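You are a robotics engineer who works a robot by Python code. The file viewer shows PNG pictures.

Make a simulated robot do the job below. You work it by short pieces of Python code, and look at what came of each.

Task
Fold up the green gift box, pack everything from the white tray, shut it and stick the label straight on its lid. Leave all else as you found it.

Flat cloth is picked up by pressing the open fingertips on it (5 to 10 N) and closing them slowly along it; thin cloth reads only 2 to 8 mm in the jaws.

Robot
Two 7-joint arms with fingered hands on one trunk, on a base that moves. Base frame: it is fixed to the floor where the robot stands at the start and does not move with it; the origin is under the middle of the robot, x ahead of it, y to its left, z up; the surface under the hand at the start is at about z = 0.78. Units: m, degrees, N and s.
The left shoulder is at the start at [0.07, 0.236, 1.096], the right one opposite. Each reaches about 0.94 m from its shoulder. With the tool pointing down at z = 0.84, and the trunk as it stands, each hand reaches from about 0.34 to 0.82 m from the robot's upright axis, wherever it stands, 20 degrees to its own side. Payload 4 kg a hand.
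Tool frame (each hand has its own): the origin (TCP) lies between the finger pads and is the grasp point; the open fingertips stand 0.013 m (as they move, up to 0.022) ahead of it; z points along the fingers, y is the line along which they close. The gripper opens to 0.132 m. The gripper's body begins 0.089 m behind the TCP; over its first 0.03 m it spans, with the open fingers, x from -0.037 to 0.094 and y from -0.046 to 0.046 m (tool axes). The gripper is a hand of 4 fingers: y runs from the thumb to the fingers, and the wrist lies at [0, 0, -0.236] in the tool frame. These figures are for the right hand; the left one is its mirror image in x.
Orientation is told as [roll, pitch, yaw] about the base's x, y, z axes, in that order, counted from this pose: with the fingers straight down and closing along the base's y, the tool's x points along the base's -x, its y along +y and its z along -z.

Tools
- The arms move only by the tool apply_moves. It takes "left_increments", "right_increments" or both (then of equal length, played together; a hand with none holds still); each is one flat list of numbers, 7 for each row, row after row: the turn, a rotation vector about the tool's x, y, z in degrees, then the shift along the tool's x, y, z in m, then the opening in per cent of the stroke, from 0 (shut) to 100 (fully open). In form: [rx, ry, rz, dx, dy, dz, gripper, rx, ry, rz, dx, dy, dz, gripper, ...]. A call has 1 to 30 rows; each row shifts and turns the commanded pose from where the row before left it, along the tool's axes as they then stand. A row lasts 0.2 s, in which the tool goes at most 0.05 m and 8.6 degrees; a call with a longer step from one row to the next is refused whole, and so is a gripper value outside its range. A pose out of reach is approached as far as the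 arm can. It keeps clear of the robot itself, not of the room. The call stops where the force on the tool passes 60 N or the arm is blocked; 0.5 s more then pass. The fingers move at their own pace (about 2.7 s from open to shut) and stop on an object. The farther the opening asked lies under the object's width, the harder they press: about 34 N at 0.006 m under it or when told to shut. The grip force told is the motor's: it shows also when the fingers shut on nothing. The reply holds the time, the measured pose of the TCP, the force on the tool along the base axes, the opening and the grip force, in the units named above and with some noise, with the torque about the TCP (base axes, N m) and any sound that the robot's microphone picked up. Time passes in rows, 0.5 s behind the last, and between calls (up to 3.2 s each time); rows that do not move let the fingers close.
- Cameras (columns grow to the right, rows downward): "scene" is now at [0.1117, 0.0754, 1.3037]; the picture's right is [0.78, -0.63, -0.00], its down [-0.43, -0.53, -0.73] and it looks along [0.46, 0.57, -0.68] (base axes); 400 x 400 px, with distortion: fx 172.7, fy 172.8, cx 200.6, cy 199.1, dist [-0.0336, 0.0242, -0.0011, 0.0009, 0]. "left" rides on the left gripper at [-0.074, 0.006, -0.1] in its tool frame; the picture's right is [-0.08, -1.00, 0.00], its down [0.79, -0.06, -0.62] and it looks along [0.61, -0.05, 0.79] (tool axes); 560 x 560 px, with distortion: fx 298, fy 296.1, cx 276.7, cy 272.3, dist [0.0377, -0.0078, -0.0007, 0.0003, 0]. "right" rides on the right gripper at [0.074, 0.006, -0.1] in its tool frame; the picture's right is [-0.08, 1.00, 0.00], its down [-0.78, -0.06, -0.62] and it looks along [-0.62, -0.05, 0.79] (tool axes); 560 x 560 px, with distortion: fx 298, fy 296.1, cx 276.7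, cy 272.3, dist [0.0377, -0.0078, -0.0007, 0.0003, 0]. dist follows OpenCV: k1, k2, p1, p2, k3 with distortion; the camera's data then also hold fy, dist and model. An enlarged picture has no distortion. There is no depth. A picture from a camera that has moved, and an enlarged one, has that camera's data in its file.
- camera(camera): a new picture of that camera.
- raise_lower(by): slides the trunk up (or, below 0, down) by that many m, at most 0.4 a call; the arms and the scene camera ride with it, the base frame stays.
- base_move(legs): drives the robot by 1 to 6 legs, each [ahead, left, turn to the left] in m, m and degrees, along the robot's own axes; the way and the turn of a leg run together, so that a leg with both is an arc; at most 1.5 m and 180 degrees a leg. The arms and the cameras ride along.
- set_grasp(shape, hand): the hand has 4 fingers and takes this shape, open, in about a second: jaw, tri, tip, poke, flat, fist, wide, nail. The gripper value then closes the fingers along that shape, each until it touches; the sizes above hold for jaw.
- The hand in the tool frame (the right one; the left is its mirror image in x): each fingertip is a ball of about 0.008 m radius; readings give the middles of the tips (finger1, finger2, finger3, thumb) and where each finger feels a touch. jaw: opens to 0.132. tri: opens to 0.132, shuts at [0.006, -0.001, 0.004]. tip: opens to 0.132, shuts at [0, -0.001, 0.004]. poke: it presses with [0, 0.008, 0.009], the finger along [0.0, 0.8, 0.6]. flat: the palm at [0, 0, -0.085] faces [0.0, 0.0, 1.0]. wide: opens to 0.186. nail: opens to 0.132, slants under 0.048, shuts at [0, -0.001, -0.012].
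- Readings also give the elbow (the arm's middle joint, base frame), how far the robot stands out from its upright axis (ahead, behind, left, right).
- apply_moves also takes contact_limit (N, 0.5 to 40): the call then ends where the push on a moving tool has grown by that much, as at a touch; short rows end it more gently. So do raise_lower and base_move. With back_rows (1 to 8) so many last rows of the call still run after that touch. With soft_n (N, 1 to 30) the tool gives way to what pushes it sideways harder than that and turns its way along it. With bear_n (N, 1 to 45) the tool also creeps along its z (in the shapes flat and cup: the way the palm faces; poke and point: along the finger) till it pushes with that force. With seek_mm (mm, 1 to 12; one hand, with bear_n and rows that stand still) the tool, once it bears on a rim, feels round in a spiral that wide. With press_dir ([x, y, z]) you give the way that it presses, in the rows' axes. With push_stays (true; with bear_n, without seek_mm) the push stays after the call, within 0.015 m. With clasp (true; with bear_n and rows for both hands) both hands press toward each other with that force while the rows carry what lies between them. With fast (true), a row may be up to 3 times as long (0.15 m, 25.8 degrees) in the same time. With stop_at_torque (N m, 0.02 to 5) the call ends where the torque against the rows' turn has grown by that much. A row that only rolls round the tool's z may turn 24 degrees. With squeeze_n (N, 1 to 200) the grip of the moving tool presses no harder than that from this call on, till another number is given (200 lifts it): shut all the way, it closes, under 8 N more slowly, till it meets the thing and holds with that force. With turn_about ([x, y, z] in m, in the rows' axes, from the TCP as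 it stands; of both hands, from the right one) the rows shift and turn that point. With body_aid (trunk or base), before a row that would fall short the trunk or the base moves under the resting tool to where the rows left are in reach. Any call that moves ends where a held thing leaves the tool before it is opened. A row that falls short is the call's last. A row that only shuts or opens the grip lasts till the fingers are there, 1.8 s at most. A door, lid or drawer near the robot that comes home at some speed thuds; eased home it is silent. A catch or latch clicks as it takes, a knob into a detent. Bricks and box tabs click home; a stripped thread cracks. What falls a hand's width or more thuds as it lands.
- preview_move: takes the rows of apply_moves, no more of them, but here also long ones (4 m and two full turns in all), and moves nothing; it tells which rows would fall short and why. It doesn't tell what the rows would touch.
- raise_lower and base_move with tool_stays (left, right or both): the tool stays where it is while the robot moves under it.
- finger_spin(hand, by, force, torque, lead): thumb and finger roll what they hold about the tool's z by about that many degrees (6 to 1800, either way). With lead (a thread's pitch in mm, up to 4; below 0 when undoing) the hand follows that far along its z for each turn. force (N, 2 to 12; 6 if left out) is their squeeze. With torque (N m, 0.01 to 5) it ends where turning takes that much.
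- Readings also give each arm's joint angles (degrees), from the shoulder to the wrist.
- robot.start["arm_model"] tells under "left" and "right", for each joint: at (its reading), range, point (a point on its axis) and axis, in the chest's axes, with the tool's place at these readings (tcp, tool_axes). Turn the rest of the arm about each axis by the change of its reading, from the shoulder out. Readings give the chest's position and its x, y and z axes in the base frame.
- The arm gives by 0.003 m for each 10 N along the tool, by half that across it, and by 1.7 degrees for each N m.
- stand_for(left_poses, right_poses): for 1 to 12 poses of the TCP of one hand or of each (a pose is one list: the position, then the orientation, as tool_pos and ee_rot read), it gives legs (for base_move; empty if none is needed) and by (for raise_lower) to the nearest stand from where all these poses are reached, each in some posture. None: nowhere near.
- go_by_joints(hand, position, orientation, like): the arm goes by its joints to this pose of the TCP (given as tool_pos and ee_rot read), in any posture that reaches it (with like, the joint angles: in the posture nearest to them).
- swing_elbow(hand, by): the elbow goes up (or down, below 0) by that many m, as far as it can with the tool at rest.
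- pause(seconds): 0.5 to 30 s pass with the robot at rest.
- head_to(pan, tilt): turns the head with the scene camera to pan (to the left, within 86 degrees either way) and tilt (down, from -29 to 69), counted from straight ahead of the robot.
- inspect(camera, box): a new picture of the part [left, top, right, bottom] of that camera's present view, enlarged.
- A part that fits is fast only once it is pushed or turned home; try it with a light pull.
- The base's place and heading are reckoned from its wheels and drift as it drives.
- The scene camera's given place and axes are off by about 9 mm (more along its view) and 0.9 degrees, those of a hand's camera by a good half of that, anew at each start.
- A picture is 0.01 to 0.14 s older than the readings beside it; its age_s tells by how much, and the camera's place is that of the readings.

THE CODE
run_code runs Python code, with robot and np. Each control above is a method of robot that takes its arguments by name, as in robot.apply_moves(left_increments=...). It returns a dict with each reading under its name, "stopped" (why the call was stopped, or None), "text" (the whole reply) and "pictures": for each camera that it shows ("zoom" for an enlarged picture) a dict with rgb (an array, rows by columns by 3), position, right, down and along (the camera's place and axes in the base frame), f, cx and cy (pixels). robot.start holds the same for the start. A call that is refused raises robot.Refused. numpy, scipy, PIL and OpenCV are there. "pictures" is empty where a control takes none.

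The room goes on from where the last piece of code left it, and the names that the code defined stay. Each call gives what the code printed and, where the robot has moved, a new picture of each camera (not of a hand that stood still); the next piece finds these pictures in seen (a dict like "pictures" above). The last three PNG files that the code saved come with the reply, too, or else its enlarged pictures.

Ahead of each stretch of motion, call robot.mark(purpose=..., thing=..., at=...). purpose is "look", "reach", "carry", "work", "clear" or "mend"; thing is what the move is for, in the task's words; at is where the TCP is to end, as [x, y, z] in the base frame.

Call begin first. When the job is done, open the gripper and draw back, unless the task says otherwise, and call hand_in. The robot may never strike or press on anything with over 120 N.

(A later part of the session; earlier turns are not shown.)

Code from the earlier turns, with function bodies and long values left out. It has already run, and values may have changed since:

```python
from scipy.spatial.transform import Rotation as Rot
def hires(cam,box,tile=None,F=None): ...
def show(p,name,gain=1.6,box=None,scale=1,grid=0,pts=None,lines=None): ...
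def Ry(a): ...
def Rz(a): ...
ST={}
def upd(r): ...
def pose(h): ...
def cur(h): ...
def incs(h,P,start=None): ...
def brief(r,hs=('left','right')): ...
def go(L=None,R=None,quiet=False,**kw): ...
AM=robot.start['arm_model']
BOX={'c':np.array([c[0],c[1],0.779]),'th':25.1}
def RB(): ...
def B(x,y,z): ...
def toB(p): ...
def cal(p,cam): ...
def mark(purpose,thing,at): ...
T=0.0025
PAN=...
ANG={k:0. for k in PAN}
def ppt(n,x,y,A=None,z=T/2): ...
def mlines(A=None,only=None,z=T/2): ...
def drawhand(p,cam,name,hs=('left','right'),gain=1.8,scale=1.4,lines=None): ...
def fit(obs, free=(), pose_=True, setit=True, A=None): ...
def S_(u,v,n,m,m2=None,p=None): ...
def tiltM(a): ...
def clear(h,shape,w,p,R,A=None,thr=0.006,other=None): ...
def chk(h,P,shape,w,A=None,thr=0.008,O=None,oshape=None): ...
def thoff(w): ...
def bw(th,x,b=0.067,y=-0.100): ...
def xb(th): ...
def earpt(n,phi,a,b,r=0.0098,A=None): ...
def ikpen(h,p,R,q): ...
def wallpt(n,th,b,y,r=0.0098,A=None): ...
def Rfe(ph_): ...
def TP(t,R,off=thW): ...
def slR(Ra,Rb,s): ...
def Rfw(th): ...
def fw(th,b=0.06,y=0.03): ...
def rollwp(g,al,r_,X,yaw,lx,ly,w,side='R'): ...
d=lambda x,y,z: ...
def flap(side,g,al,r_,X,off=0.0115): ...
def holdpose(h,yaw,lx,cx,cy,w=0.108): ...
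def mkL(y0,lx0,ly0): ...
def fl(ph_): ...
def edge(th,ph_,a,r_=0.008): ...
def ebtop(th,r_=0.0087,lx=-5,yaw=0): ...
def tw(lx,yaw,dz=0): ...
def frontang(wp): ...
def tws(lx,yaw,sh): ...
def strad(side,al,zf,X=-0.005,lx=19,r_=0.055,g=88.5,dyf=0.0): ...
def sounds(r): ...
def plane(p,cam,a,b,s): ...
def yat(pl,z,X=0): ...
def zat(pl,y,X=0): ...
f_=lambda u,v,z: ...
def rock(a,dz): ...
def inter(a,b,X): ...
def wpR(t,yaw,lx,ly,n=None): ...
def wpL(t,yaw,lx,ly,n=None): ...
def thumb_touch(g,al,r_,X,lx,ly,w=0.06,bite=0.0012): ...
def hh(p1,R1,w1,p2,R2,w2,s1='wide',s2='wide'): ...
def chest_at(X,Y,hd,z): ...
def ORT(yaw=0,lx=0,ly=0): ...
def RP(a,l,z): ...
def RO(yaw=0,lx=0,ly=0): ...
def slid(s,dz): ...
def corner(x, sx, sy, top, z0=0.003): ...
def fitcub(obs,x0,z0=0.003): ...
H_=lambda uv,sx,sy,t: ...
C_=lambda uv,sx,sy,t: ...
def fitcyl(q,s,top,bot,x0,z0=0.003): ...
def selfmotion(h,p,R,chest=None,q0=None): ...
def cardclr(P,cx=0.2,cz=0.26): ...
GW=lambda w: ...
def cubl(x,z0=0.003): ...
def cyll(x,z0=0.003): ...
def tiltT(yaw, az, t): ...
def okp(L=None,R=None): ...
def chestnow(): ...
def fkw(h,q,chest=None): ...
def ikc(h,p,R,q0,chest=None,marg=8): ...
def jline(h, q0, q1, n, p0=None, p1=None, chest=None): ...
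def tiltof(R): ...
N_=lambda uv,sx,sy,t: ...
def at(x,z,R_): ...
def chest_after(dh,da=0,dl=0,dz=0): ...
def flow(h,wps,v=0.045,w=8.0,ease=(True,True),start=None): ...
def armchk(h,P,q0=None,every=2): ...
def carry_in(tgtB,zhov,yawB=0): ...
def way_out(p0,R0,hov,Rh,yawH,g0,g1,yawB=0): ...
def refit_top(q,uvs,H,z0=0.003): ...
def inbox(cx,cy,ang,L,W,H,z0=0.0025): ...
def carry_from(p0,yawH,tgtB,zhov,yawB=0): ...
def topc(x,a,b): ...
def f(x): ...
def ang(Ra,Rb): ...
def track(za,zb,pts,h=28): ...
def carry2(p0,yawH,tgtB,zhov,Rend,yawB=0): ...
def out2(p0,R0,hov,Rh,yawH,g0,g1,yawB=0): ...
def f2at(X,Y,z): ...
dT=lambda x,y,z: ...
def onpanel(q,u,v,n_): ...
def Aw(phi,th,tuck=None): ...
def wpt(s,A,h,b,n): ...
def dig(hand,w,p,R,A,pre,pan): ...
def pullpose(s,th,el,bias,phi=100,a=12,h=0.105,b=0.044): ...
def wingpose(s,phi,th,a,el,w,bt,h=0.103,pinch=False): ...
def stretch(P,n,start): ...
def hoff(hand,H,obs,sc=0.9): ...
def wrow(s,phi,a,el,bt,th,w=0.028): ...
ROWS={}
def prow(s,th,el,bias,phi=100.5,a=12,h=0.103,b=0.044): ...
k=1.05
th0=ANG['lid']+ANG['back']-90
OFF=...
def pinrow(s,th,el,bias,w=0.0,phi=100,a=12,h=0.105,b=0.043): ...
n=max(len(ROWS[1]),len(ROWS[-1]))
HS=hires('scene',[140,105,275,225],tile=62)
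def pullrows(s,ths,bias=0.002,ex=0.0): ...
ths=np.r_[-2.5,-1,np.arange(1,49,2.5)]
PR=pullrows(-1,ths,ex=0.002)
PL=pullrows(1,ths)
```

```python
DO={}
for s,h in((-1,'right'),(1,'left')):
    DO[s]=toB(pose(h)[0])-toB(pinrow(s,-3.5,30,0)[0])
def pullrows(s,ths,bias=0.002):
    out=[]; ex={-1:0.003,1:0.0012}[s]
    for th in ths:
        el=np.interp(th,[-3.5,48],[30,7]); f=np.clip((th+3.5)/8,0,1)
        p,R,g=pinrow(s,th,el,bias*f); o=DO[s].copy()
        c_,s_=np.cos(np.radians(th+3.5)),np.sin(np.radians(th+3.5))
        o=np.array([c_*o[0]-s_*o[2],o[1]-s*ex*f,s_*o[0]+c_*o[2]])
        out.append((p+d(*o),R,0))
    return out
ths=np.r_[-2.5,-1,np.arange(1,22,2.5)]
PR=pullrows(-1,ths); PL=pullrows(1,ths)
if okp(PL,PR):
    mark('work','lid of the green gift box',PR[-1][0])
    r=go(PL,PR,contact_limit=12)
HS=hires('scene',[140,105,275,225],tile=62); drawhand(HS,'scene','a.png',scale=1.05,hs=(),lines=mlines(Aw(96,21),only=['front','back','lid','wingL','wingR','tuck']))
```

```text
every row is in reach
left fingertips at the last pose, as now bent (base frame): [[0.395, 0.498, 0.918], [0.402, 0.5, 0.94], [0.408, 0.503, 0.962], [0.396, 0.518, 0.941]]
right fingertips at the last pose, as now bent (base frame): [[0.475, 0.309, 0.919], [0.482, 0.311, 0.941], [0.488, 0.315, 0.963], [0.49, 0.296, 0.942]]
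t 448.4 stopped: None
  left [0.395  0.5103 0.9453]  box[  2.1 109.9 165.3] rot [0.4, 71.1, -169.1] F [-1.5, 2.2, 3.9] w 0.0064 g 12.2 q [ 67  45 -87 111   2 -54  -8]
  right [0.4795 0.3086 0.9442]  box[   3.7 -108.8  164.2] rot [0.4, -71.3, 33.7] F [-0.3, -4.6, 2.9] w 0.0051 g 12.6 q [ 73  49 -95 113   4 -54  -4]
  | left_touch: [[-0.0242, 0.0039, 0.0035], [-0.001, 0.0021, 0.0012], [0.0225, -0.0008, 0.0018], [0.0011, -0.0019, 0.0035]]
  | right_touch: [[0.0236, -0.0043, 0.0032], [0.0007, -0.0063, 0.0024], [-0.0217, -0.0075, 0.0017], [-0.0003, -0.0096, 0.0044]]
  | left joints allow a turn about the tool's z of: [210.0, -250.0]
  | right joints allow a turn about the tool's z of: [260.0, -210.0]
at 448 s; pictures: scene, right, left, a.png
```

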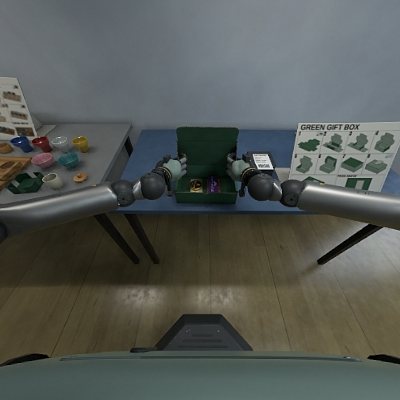

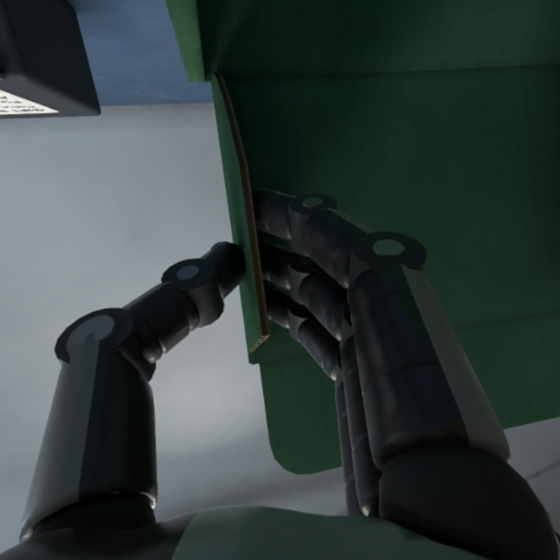

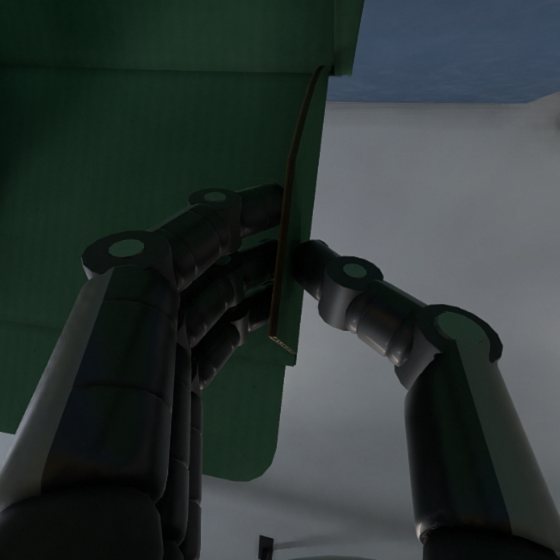

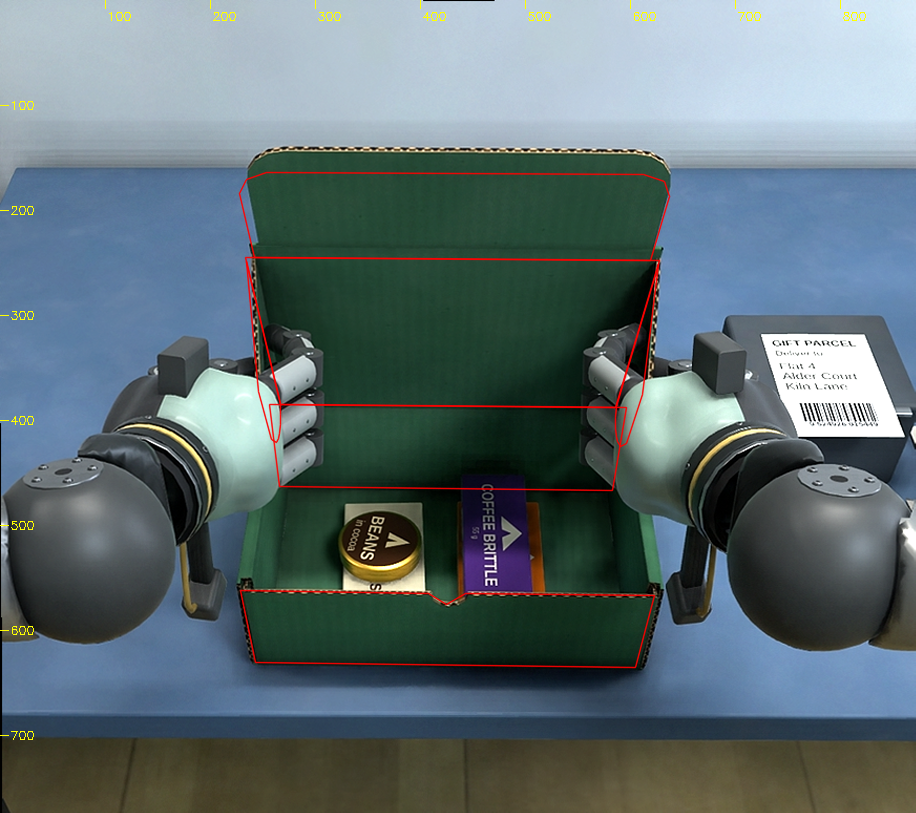

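```python
from PIL import Image
za=robot.inspect(camera='right',box=[150,0,290,140])['pictures']['zoom']; zb=robot.inspect(camera='left',box=[260,0,400,140])['pictures']['zoom']
im=np.hstack([za['rgb'],zb['rgb']]).astype(float); im=np.clip((im/255)**0.7*1.5*255,0,255).astype(np.uint8); Image.fromarray(im).save('b.png'); print(im.shape)
r=upd(robot.pause(seconds=0.5)) if False else None
print(Rz(-BOX['th'])@np.array(ST['left_force']),Rz(-BOX['th'])@np.array(ST['right_force']))
```

```text
(560, 1120, 3)
[-0.5524  2.6048  3.9   ] [-2.0241 -4.1416  2.9   ]
at 448 s; pictures: b.png
```

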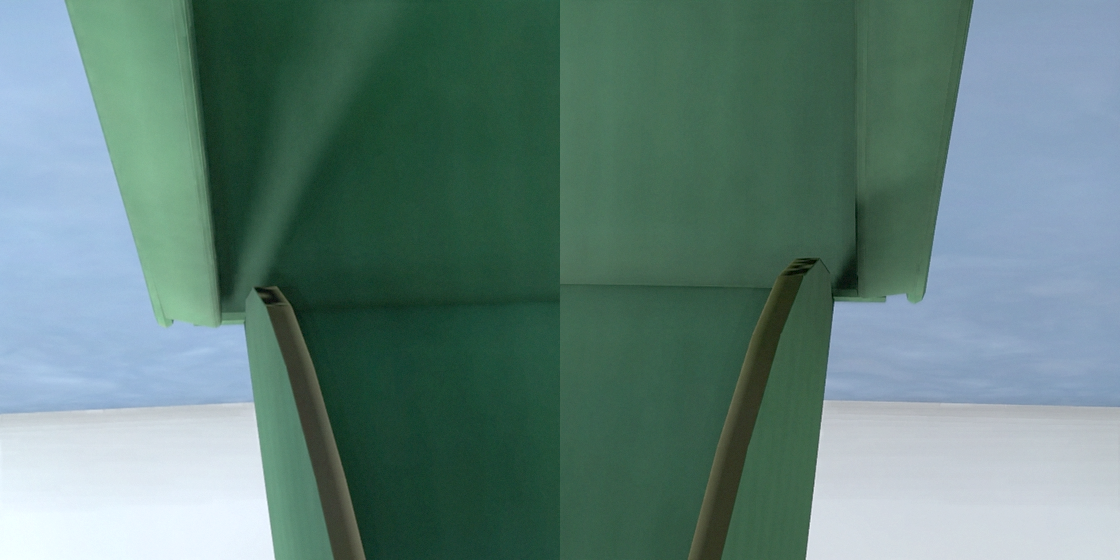

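```python
def pullrows2(s,ths):
    out=[]; ex0={-1:0.003,1:0.0012}[s]
    for th in ths:
        el=np.interp(th,[-3.5,48],[30,7]); bias=np.interp(th,[21,36],[0.002,0.0]); ex=ex0-np.interp(th,[38,48.5],[0,0.003])
        p,R,g=pinrow(s,th,el,bias); o=DO[s].copy()
        c_,s_=np.cos(np.radians(th+3.5)),np.sin(np.radians(th+3.5))
        o=np.array([c_*o[0]-s_*o[2],o[1]-s*ex,s_*o[0]+c_*o[2]])
        out.append((p+d(*o),R,0))
    return out
ths=np.r_[np.arange(23.5,46.1,2.5),47.7,48.5]
PR=pullrows2(-1,ths); PL=pullrows2(1,ths)
# rows continue from the last commanded pose
sR=pullrows(-1,[21])[0]; sL=pullrows(1,[21])[0]
print(np.round((sR[0]-pose('right')[0])*1000,1),np.round((sL[0]-pose('left')[0])*1000,1))
IR=incs('right',PR,start=sR); IL=incs('left',PL,start=sL)
pv=robot.preview_move(left_increments=IL,right_increments=IR); print(pv['text'][:80])
if 'every row is in reach' in pv['text']:
    mark('work','lid of the green gift box',PR[-1][0])
    r=upd(robot.apply_moves(left_increments=IL,right_increments=IR,contact_limit=12)); brief(r)
    print(Rz(-BOX['th'])@np.array(ST['left_force']),Rz(-BOX['th'])@np.array(ST['right_force']))
HS=hires('scene',[140,105,275,225],tile=62); drawhand(HS,'scene','a.png',scale=1.05,hs=(),lines=mlines(Aw(93,45),only=['front','back','lid','wingL','wingR','tuck']))
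```

```text
[ 0.2  0.9 -3.7] [ 0.8 -0.8 -4.6]
every row is in reach
left fingertips at the last pose, as now bent (base frame)
t 451.3 stopped: None
  left [0.3655 0.5002 0.8971]  box[-29.  111.8 117.1] rot [2.4, 83.1, -167.4] F [-0.8, 2.2, 0.9] w 0.0059 g 12.2 q [  60   42 -104  108   50  -44  -37]
  right [0.451  0.2953 0.9   ]  box[ -27.7 -110.2  120. ] rot [1.1, -83.1, 33.1] F [-1.1, -2.4, 2.7] w 0.0051 g 12.2 q [  64   44 -110  109   54  -46  -36]
  | left_touch: [[-0.023, 0.0017, 0.0031], [0.0006, 0.0021, 0.0022], [0.0229, 0.001, 0.0036], [0.0002, -0.0011, 0.0034]]
  | right_touch: [[0.023, -0.0051, 0.0031], [0.0, -0.0061, 0.0032], [-0.0232, -0.0074, 0.0023], [0.0005, -0.0088, 0.0023]]
  | left joints allow a turn about the tool's z of: [160.0, -260.0]
  | right joints allow a turn about the tool's z of: [260.0, -150.0]
[0.0952 2.339  0.9   ] [-1.9289 -1.8026  2.7   ]
at 451 s; pictures: scene, right, left, a.png
```

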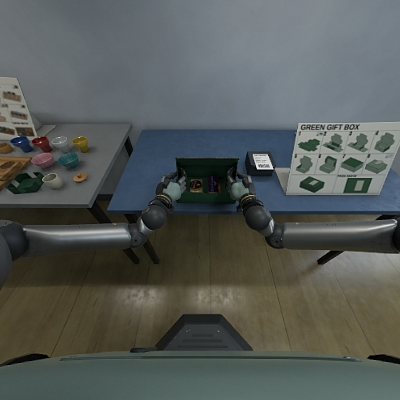

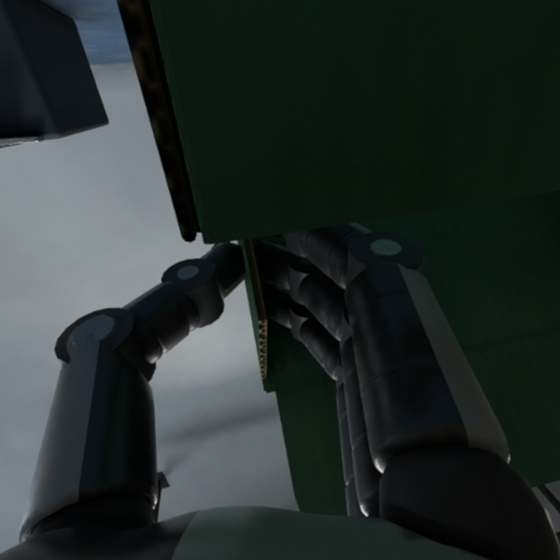

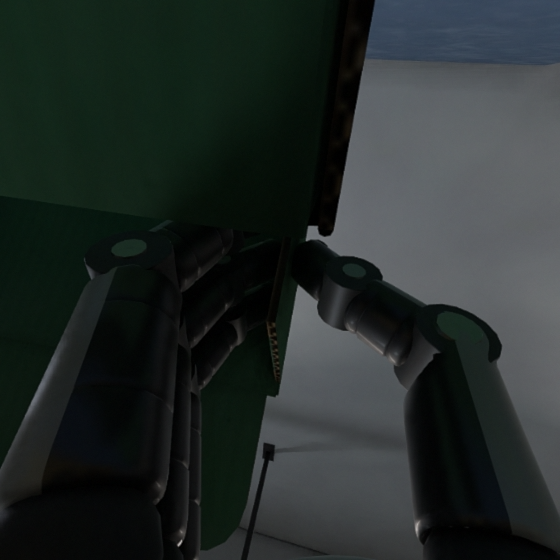

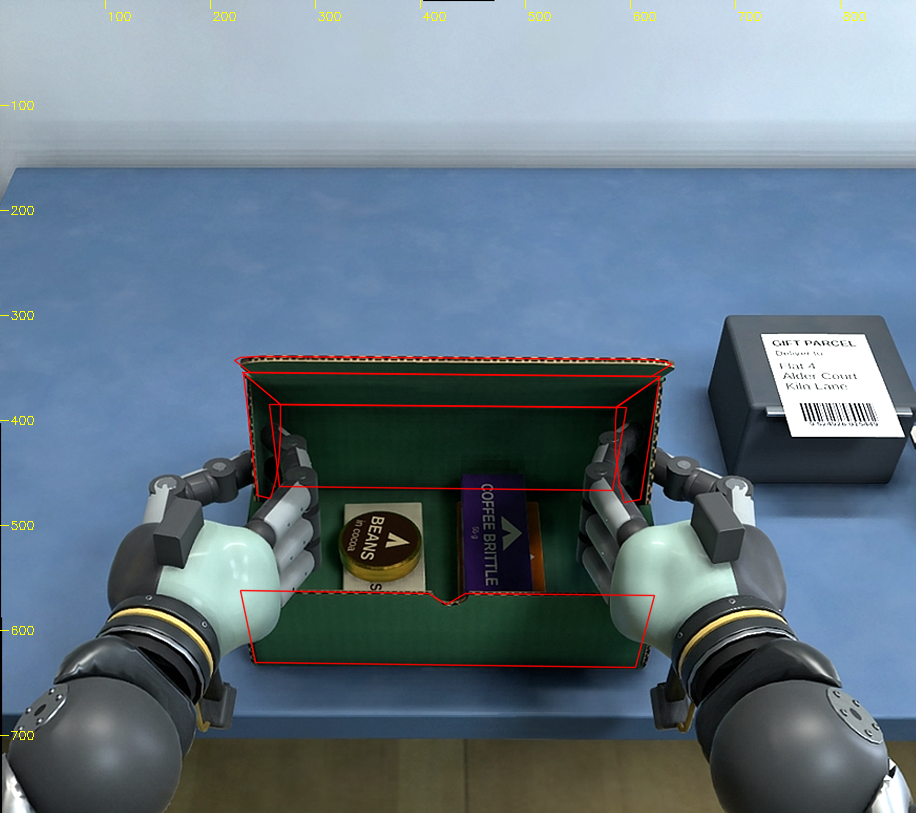

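```python
print(AM['right']['range'])
HS=hires('scene',[165,150,245,210],tile=42); show(cal(HS,'scene'),'a.png',1.3,scale=1.0,grid=True,lines=mlines(Aw(93,45),only=['front','lid','tuck'])); print(k)
```

```text
[[-66.0, 170.0], [-23.0, 147.0], [-147.0, 147.0], [2.0, 144.0], [-84.0, 84.0], [-115.0, 115.0], [-172.0, 172.0]]
1.05
at 451 s; pictures: a.png
```

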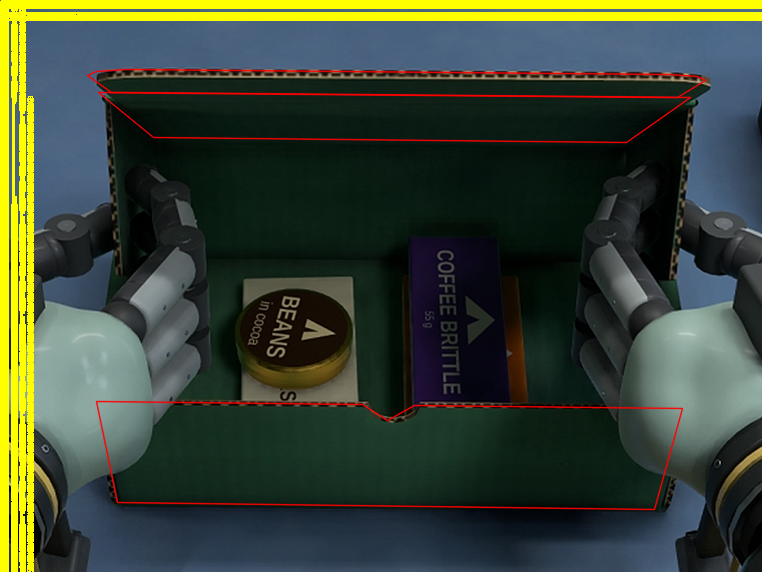

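```python
def crease(th): return ppt('lid',0.321,0,Aw(90,th,0))   # mid-board, box frame
def tdir(psi): s_,c_=np.sin(np.radians(psi)),np.cos(np.radians(psi)); return np.array([-s_,0,c_]),np.array([c_,0,s_])  # crease->tip, outer normal
def RT(psih,a):
    t,n=tdir(psih); z=-t*np.cos(np.radians(a))+np.array([0,1,0])*np.sin(np.radians(a)); y=-n; return RB()@np.array([np.cross(y,z),y,z]).T
def tuckpt(th,phi,r,y=0,n=0):
    p=ppt('tuck',0.321+r,y,Aw(90,th,phi)); return p+tdir(th+phi)[1]*n
print(np.round(crease(45),4),np.round(tuckpt(45,0,0.07),4),np.round(tuckpt(45,60,0.07),4),np.round(tuckpt(66,102,0.07),4),np.round(ppt('front',-0.16,0.05,z=T),4),np.round(ppt('front',-0.16,0.05,z=0),4))
YT=-0.015; AZ=28; RG=0.046
def gpose(th,phi,lead,r=RG,w=0.0,back=0.0):
    R_=RT(th+phi+lead,AZ); c=tuckpt(th,phi,r,YT)+tdir(th+phi)[0]*back
    return (B(*c)+d(*OFF[-1])-R_@np.array([0,-0.001,0.0045]),R_,GW(w))
q=np.array(ST['right_joint angles'])
for (th,phi,lead) in[(45,0,8),(45,20,15),(45,40,15),(45,60,15),(35,60,15),(50,75,-25),(66,102,-100)]:
    p_,R_,_=gpose(th,phi,lead); q,e=ikc('right',p_,R_,q); print(th,phi,lead,np.round(toB(p_)*1000),np.round(q),round(e,1),np.round(RB().T@R_[:,2],2))
pl,Rl=pose('left')
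for phi in(0,30,50,60,70,80): print(phi,clear('left','wide',0.006,pl,Rl,Aw(90,45,phi),0.015),clear('right','wide',0.006,*gpose(45,phi,15)[:2],Aw(90,45,phi),0.008,('left','wide',0.006,pl,Rl)))
```

```text
[-0.0294  0.      0.1915] [-0.0789  0.      0.241 ] [-0.0971  0.      0.1734] [-0.0772  0.      0.0747] [-0.0886  0.05    0.0775] [-0.0911  0.05    0.0773]
45 0 8 [-68. -20. 228.] [ 111.   41. -115.  120.  -29.  -30.  -36.] 0.0 [ 0.71  0.47 -0.53]
45 20 15 [-77. -20. 213.] [  95.   41. -129.  123.   38.  -50.  -99.] 0.0 [ 0.87  0.47 -0.15]
45 40 15 [-81. -20. 196.] [  70.   38. -121.  113.   68.  -30. -137.] 0.0 [0.87 0.47 0.15]
45 60 15 [-79. -20. 179.] [  48.   34. -101.   95.   68.   -1. -148.] 0.0 [0.76 0.47 0.44]
35 60 15 [-59. -20. 205.] [  53.   38.  -99.  105.   59.  -14. -145.] 0.0 [0.83 0.47 0.3 ]
50 75 -25 [-82. -20. 155.] [  50.   40. -100.  109.   57.  -20. -143.] 0.0 [0.87 0.47 0.15]
66 102 -100 [-78. -20. 101.] [  61.   46.  -96.  116.   17.  -42. -102.] 0.0 [ 0.82  0.47 -0.33]
0 ['front~f1p 12', 'spL~f1d 12', 'inL~f1d 12', 'wingL~thd -3'] ['tuck~f1d -1']
30 ['front~f1p 12', 'spL~f1d 12', 'inL~f1d 12', 'wingL~thd -3'] ['tuck~f1d -2']
50 ['front~f1p 12', 'spL~f1d 12', 'inL~f1d 12', 'wingL~thd -3'] ['tuck~f1d -3']
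60 ['front~f1p 12', 'tuck~f3p 13', 'spL~f1d 12', 'inL~f1d 12', 'wingL~thd -3'] ['tuck~f1d -3']
70 ['front~f1p 12', 'tuck~f3p 3', 'spL~f1d 12', 'inL~f1d 12', 'wingL~thd -3'] ['tuck~f1d -3']
80 ['front~f1p 12', 'tuck~f3p -7', 'spL~f1d 12', 'inL~f1d 12', 'wingL~thd -3'] ['front~palm -5', 'tuck~f1d -3']
at 451 s; pictures: none, as the robot has not moved
```

```python
p0,R0,_=cur('right'); A45=Aw(90,45,0)
g0=gpose(45,0,6,w=0.036); g1=gpose(45,0,6,w=0.036,back=0.045)
zz=R0[:,2]
W1=[(p0-zz*0.002,R0,GW(0.022))]
W=[(p0-zz*0.045+d(0,0,0.003),R0,GW(0.028)),(B(-0.112,-0.098,0.155),slR(R0,g1[1],0.15),GW(0.032)),(B(-0.128,-0.06,0.225),slR(R0,g1[1],0.62),GW(0.036)),(g1[0]+d(-0.004,-0.006,0.0),g1[1],GW(0.036)),g0]
P=[(p0,R0,GW(0.022))]+flow('right',W,v=0.035,w=8,start=(p0,R0,GW(0.022)))
print(len(P))
chk('right',P,'wide',lambda i,b:b[2]/100*0.186,A45,0.008,O=[cur('left')],oshape=('left','wide',0.006))
print(okp(None,P)); armchk('right',P,every=3)
```

```text
16
right 0 ['wingR~thd 3']
every row is in reach
right fingertips at the last pose, as now bent (base frame): [[0.398, 0.35, 0.996], [0.383, 0.366, 1.004], [0.368, 0.382, 1.011], [0.392, 0.369, 1.018]]
True
0 [ 0.097 -0.533  0.12 ] [  64   43 -110  109   54  -46  -36] 0.0 card 0.462 lid 0.348
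3 [ 0.02  -0.525  0.147] [  63   48 -113  125   64  -47  -58] 0.0 card 0.509 lid 0.418
6 [-0.003 -0.501  0.194] [  78   56 -113  135   34  -52  -55] 0.0 card 0.495 lid 0.414
9 [-0.002 -0.478  0.231] [  99   56 -110  135  -15  -46  -29] 0.0 card 0.469 lid 0.401
12 [ 0.017 -0.452  0.259] [ 109   47 -104  128  -40  -31  -27] 0.0 card 0.478 lid 0.407
15 [ 0.057 -0.442  0.228] [ 106   42 -106  119  -35  -29  -36] 0.0 card 0.437 lid 0.356
at 451 s; pictures: scene
```

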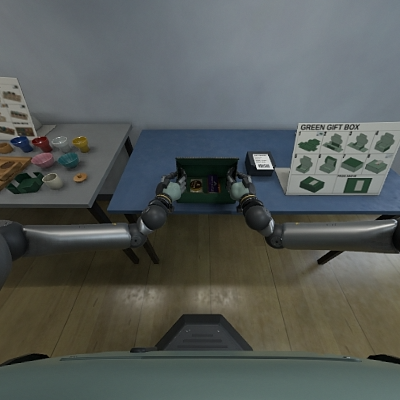

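```python
mark('clear','right wing of the gift box',P[3][0])
r=go(None,P[:4],quiet=True) if False else None
mark('reach','tuck flap of the gift box lid',P[-1][0])
r=go(None,P)
print(ST['left_force'])
HS=hires('scene',[140,105,275,225],tile=62); drawhand(HS,'scene','a.png',scale=1.05,hs=(),lines=mlines(Aw(90,45,0),only=['front','lid','wingL','wingR','tuck']))
HR=robot.camera(camera='right')['pictures']['right']; show(cal(HR,'right'),'b.png',1.5,scale=1.5,lines=mlines(Aw(90,45,0),only=['lid','tuck','wingL']))
```

```text
t 456.6 stopped: None
  right [0.3815 0.3653 1.0067]  box[-65.4 -19.1 226.7] rot [-54.2, -17.1, 134.9] F [-0.3, 0.1, 0.1] w 0.035 g 0.0 q [ 110   42 -111  119  -32  -28  -35]
  | left_touch: [[-0.0225, 0.0018, 0.0027], [-0.0002, 0.0022, 0.0033], [0.0226, 0.002, 0.0041], [0.0, 0.0, 0.0029]]
  | right joints allow a turn about the tool's z of: [220.0, -150.0]
[-0.6, 0.3, 3.2]
at 457 s; pictures: scene, right, a.png, b.png
```

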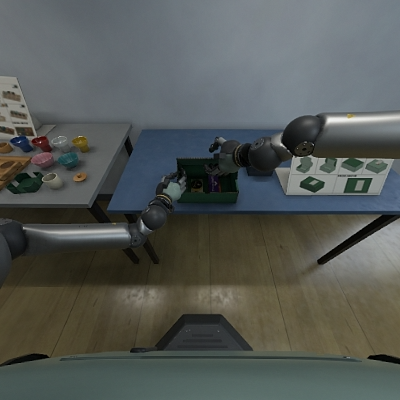

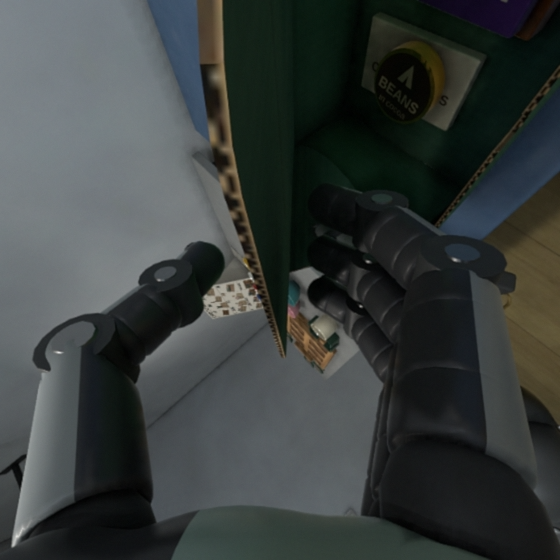

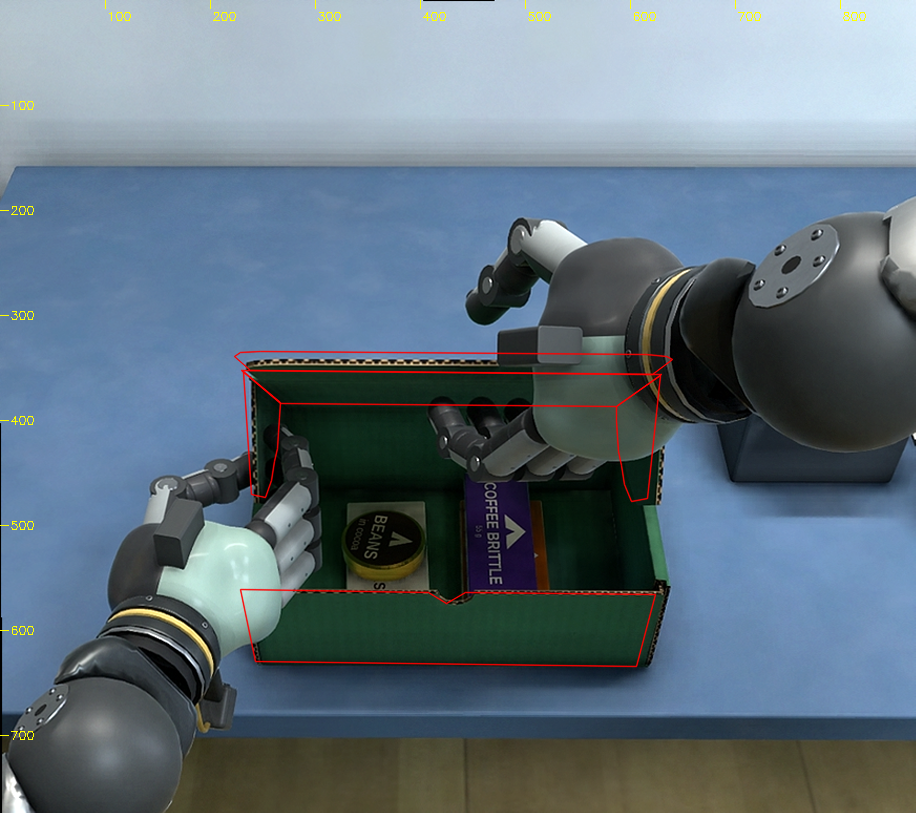

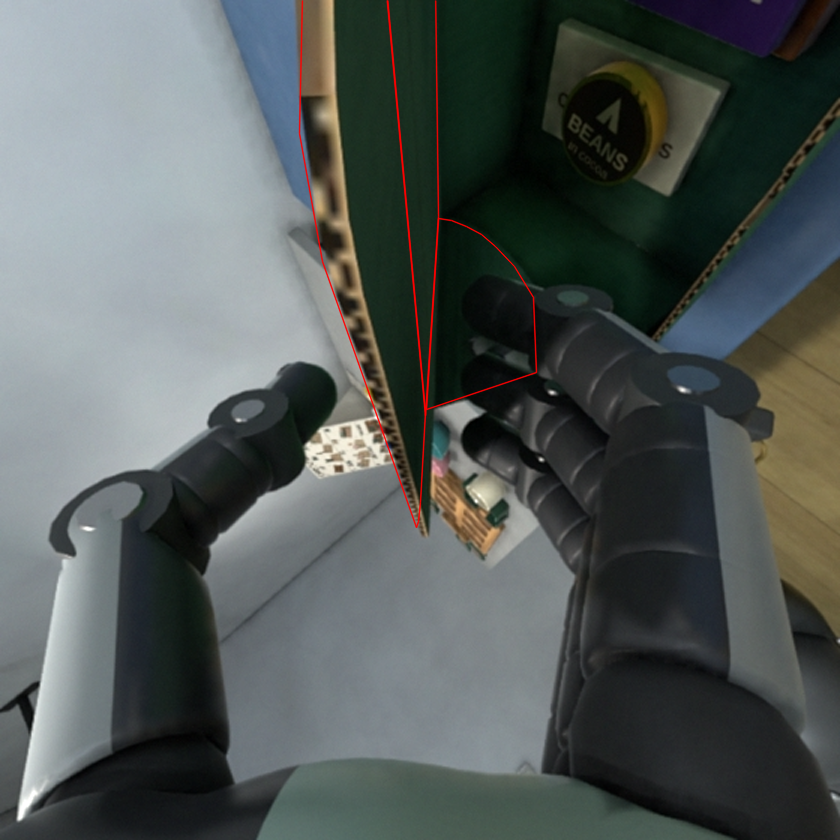

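```python
mark('work','tuck flap of the gift box lid',gpose(45.5,58,14)[0])
p0,R0,_=cur('right')
r=go(None,[(p0,R0,0)],squeeze_n=30)
GOFF=pose('right')[0]-gpose(45,0,6)[0]; print(np.round(GOFF*1000,1))
rows=[(45.3,1.5,9),(45.4,5,12),(45.5,11,14),(45.5,18,14),(45.5,25,14),(45.5,30,14)]
P=[gpose(*x) for x in rows]; P=[(a,b,0) for a,b,_ in P]
if okp(None,P): r=go(None,P,contact_limit=12)
print(Rz(-BOX['th'])@np.array(ST['left_force']),Rz(-BOX['th'])@np.array(ST['right_force']),Rz(-BOX['th'])@np.array(ST['right_wrist_torque']),Rz(-BOX['th'])@np.array(ST['left_wrist_torque']))
HS=hires('scene',[140,105,275,225],tile=62); drawhand(HS,'scene','a.png',scale=1.05,hs=(),lines=mlines(Aw(90,45.5,30),only=['front','lid','wingL','wingR','tuck']))
HR=robot.camera(camera='right')['pictures']['right']; show(cal(HR,'right'),'b.png',1.5,scale=1.5,lines=mlines(Aw(90,45.5,30),only=['lid','tuck','wingL']))
```

```text
t 459.1 stopped: None
  right [0.3819 0.3648 1.0055]  box[-65.3 -19.7 225.5] rot [-54.1, -17.1, 134.9] F [-0.4, 2.1, 0.5] w 0.002 g 30.2 q [ 110   42 -111  119  -32  -28  -35]
  | left_mean force: [-0.3, 0.7, 2.64]
  | left_touch: [[-0.0235, 0.0022, 0.0033], [-0.0003, 0.0013, 0.0031], [0.0225, 0.0025, 0.0039], [0.0005, -0.0005, 0.0018]]
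  | right_mean force: [-0.44, 0.15, -0.1]
  | right_touch: [[0.0229, 0.004, 0.0049], [-0.0005, 0.0033, 0.0051], [-0.023, 0.0009, 0.0055], [0.0001, -0.0008, 0.0009]]
  | right joints allow a turn about the tool's z of: [220.0, -150.0]
[ 2.3  0.8 -2.2]
every row is in reach
right fingertips at the last pose, as now bent (base frame): [[0.387, 0.346, 0.975], [0.37, 0.361, 0.976], [0.352, 0.376, 0.977], [0.368, 0.359, 0.991]]
t 460.9 stopped: None
  right [0.3682 0.3574 0.9855]  box[-80.7 -21.4 205.5] rot [-89.5, -0.8, 139.8] F [0.0, 2.4, 0.1] w 0.0024 g 30.2 q [  79   41 -123  121   58  -42 -126]
  | left_touch: [[-0.0234, 0.0026, 0.0033], [0.0, 0.0023, 0.0028], [0.0235, 0.0026, 0.0042], [-0.0002, -0.0004, 0.0013]]
  | right_touch: [[0.0246, 0.0059, 0.0063], [0.001, 0.0027, 0.0058], [-0.0224, -0.0011, 0.0065], [-0.0016, -0.0028, 0.0009]]
  | right joints allow a turn about the tool's z of: [310.0, -50.0]
[-1.0348 -3.5748  0.8   ] [0.9112 2.2203 0.1   ] [ 0.1291  0.3145 -0.12  ] [-0.0854  0.0026 -0.01  ]
at 461 s; pictures: scene, right, a.png, b.png
```

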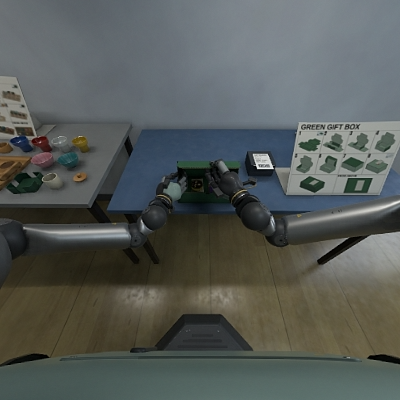

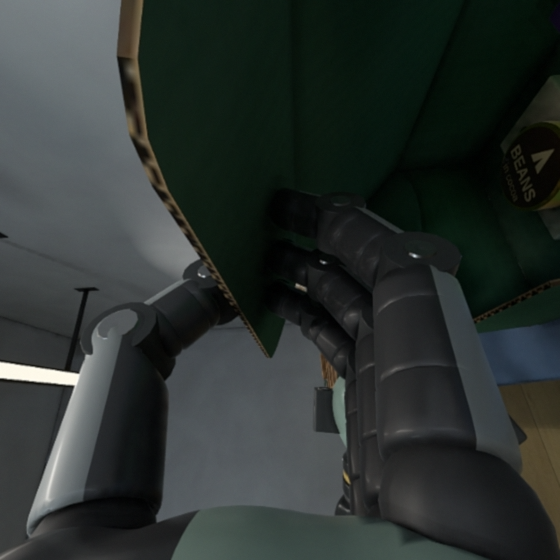

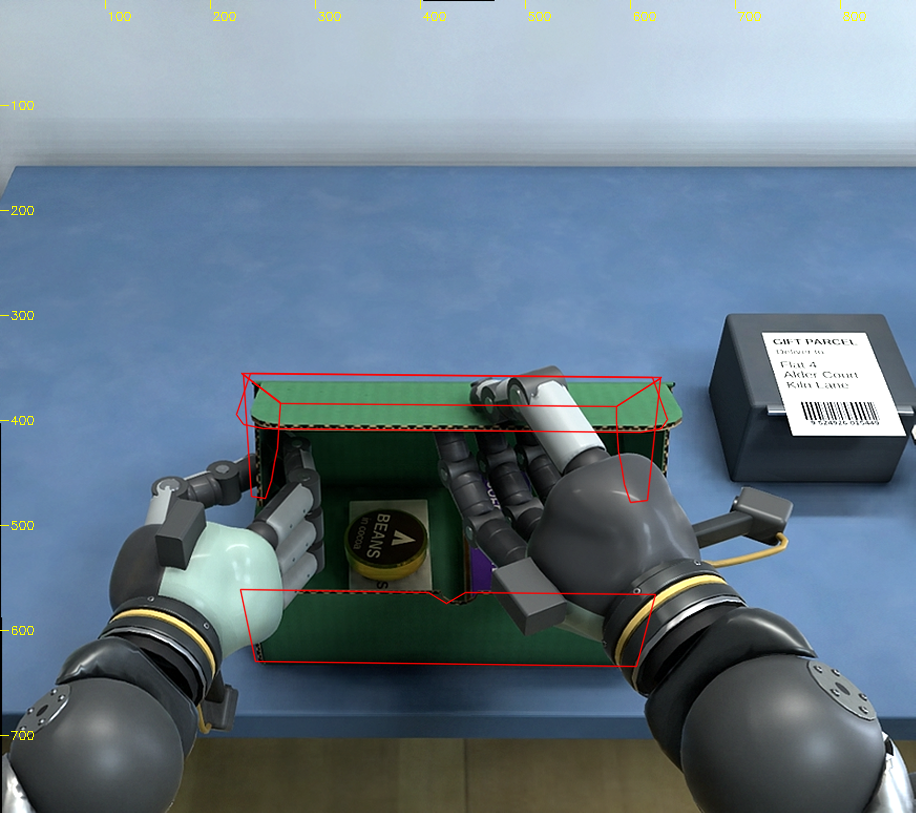

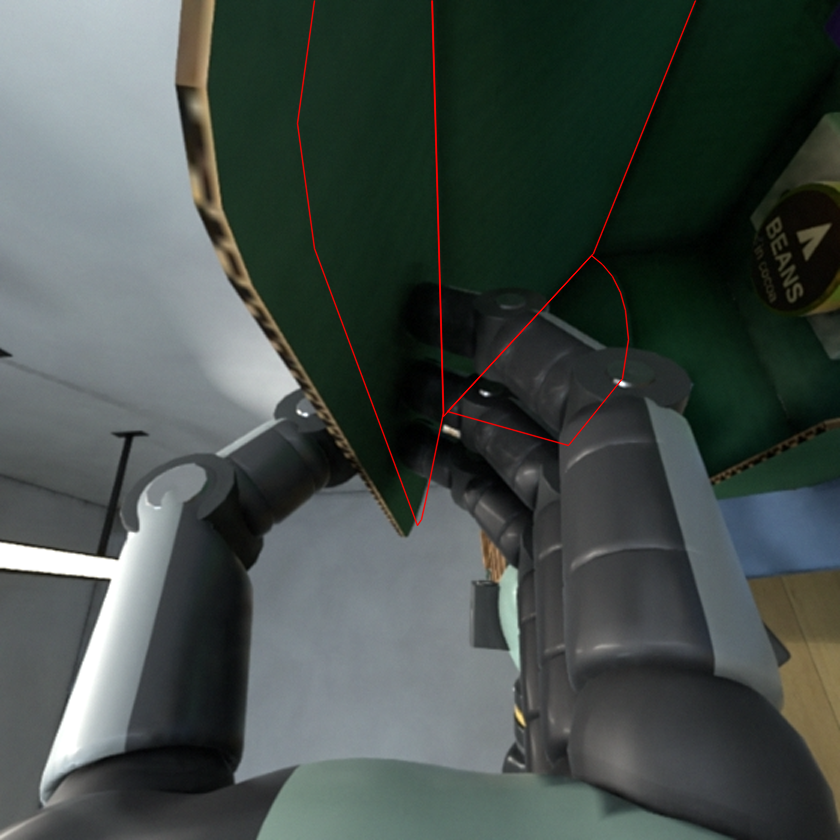

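```python
drawhand(HS,'scene','a.png',scale=1.05,hs=())
from PIL import Image
im=Image.open('a.png').crop((220,360,700,690)).resize((1440,990),Image.LANCZOS); im.save('b.png')
```

```text
at 461 s; pictures: a.png, b.png
```

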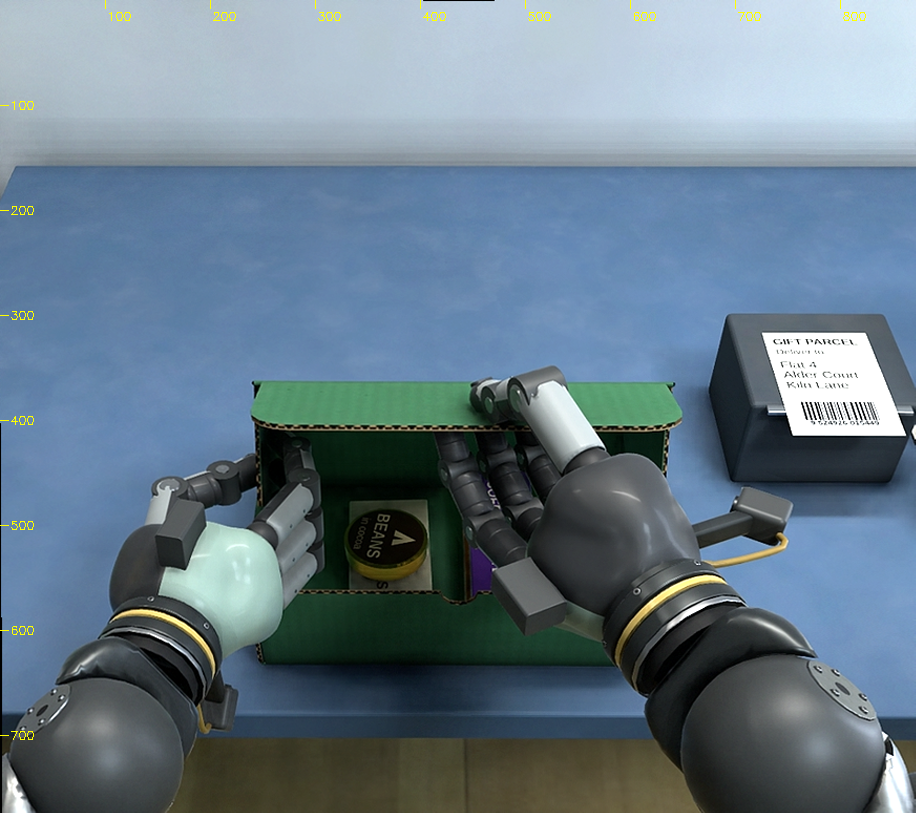

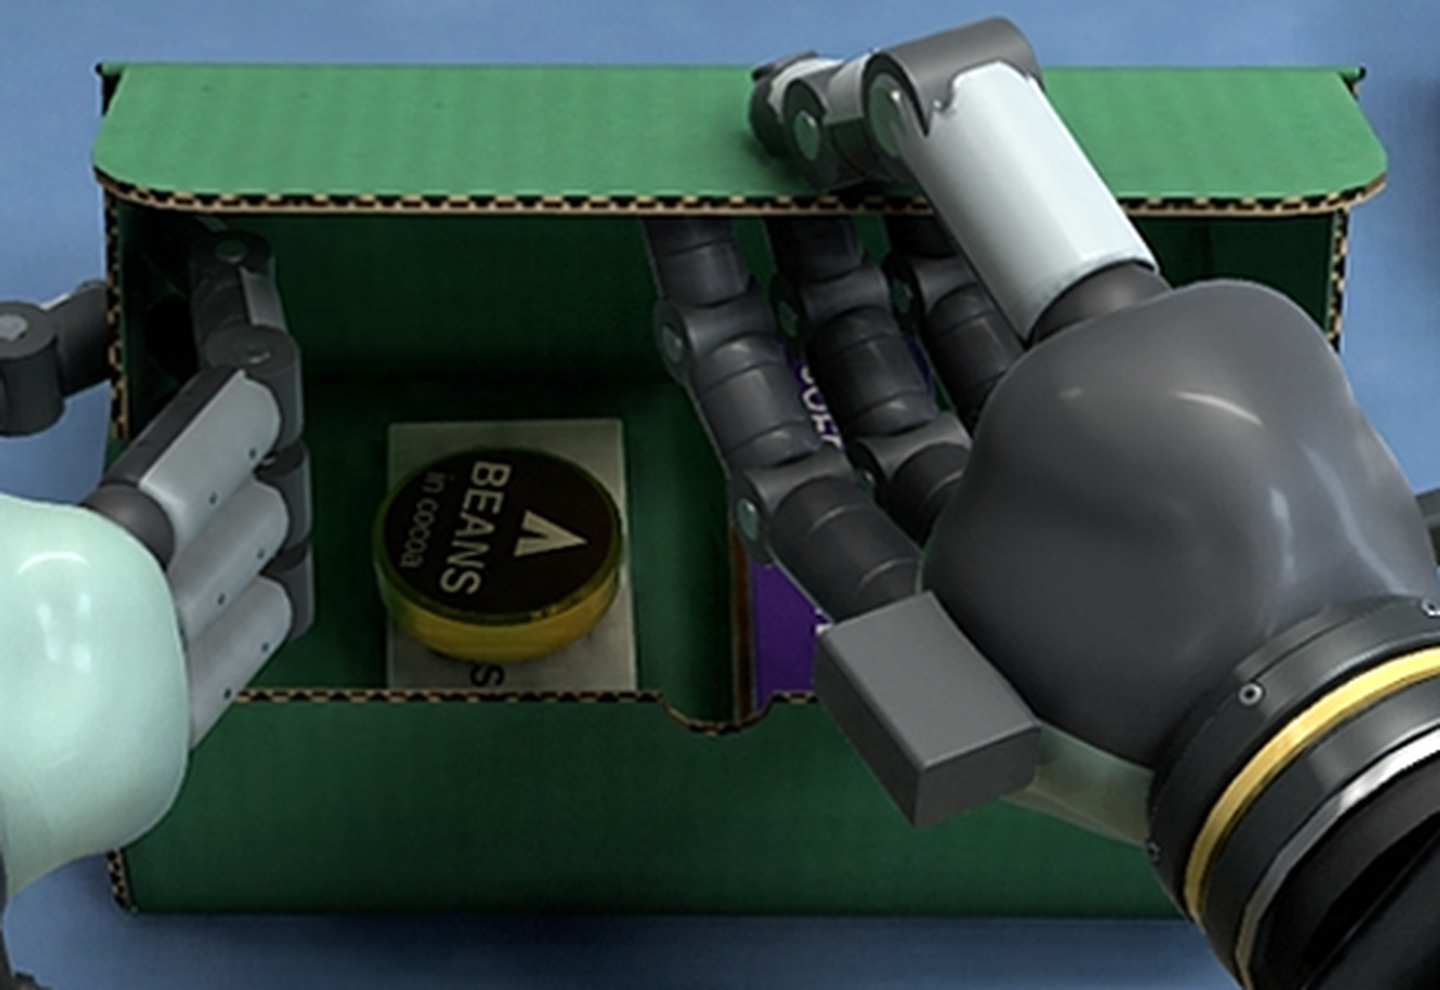

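```python
ANG.update(Aw(90,46,25)); k=1.05
c3=lambda u,v:(220+u/3,360+v/3)
obs=[S_(*c3(100,66),'lid',(0.321,0.1175,0)),S_(*c3(1362,70),'lid',(0.321,-0.1175,0)),
 S_(*c3(400,197),'tuck',(0.391,0.09,0),(0.391,-0.09,0)),S_(*c3(1200,199),'tuck',(0.391,0.09,0),(0.391,-0.09,0)),
 S_(*c3(400,688),'front',(-0.16,0.1,T),(-0.16,-0.1,T)),S_(*c3(718,724),'front',(-0.149,0,T)),
 S_(*c3(300,912),'floor',(-0.0845,0.1,0.001),(-0.0845,-0.1,0.001)),S_(*c3(1100,917),'floor',(-0.0845,0.1,0.001),(-0.0845,-0.1,0.001))]
x=fit(obs,free=('lid','tuck'),setit=False)
print('theta',x[3]-90+ANG['back'])
```

```text
moved [ 0.2 -6.8] turned 0.6 table [ 125. -430.] 0.3 {'lid': 48.1, 'tuck': 22.2} res [1.1, 1.3, 0.1, 0.1, 0.1, 0.1, 0.1, 0.2]
theta 47.5059445940105
at 461 s; pictures: none, as the robot has not moved
```

```python
x=fit(obs,free=('lid','tuck'),setit=True); OFF[-1]=np.array([-0.001,-0.0005,0.001]); OFF[1]=np.array([-0.0015,0.001,0.001])
def about(p,R,c,deg):
    Q=RB()@Ry(-deg)@RB().T; return c+Q@(p-c),Q@R
p0,R0,_=cur('right'); c=B(*crease(47.3))
P=[]
for a_ in [3,8,14,20,26,31,34.5,36]:
    p_,R_=about(p0,R0,c,a_); P.append((p_+d(0,0.002*min(a_/14,1),0),R_,0))
print(np.round(toB(P[-1][0])*1000),np.round(RB().T@P[-1][1][:,2],2))
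pl,Rl=pose('left'); print(clear('right','wide',0.004,P[-1][0],P[-1][1],Aw(90,47.3,58),0.015,('left','wide',0.006,pl,Rl)),clear('left','wide',0.006,pl,Rl,Aw(90,47.3,58),0.012))
if okp(None,P):
    mark('work','tuck flap of the gift box lid',P[-1][0]); r=go(None,P,contact_limit=12)
print(Rz(-BOX['th'])@np.array(ST['left_force']),Rz(-BOX['th'])@np.array(ST['right_force']),Rz(-BOX['th'])@np.array(ST['right_wrist_torque']),Rz(-BOX['th'])@np.array(ST['left_wrist_torque']))
HS=hires('scene',[140,105,275,225],tile=62); drawhand(HS,'scene','a.png',scale=1.05,hs=(),lines=mlines(Aw(90,47.3,58),only=['front','lid','tuck']))
```

```text
moved [ 0.2 -6.8] turned 0.6 table [ 125. -430.] 0.3 {'lid': 48.1, 'tuck': 22.2} res [1.1, 1.3, 0.1, 0.1, 0.1, 0.1, 0.1, 0.2]
[-83. -12. 174.] [0.73 0.45 0.52]
['tuck~f1d -6'] ['front~f1p 11', 'tuck~f3p 10', 'spL~f1d 6', 'inL~f1d 6', 'wingL~f1d -0']
every row is in reach
right fingertips at the last pose, as now bent (base frame): [[0.388, 0.348, 0.952], [0.371, 0.363, 0.948], [0.353, 0.378, 0.945], [0.362, 0.359, 0.96]]
t 463.0 stopped: None
  right [0.3652 0.3586 0.9543]  box[-83.4 -11.4 174.3] rot [-122.3, 14.8, 136.0] F [0.3, -0.5, 1.7] w 0.0017 g 30.3 q [  49   31 -105   89   75    3 -146]
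  | left_touch: [[-0.0231, 0.0026, 0.0033], [-0.0002, 0.0027, 0.0029], [0.0231, 0.0023, 0.003], [0.0001, -0.0008, 0.0027]]
  | right_touch: [[0.0239, 0.0044, 0.0049], [0.0007, 0.0017, 0.0063], [-0.0221, -0.0007, 0.0059], [-0.0006, -0.0026, 0.0006]]
  | right joints allow a turn about the tool's z of: [360.0, -30.0]
[ 0.825   0.4115 -0.5   ] [ 0.0819 -0.5773  1.7   ] [-0.0022  0.1746  0.    ] [-0.052  -0.0974 -0.01  ]
at 463 s; pictures: scene, right, a.png
```

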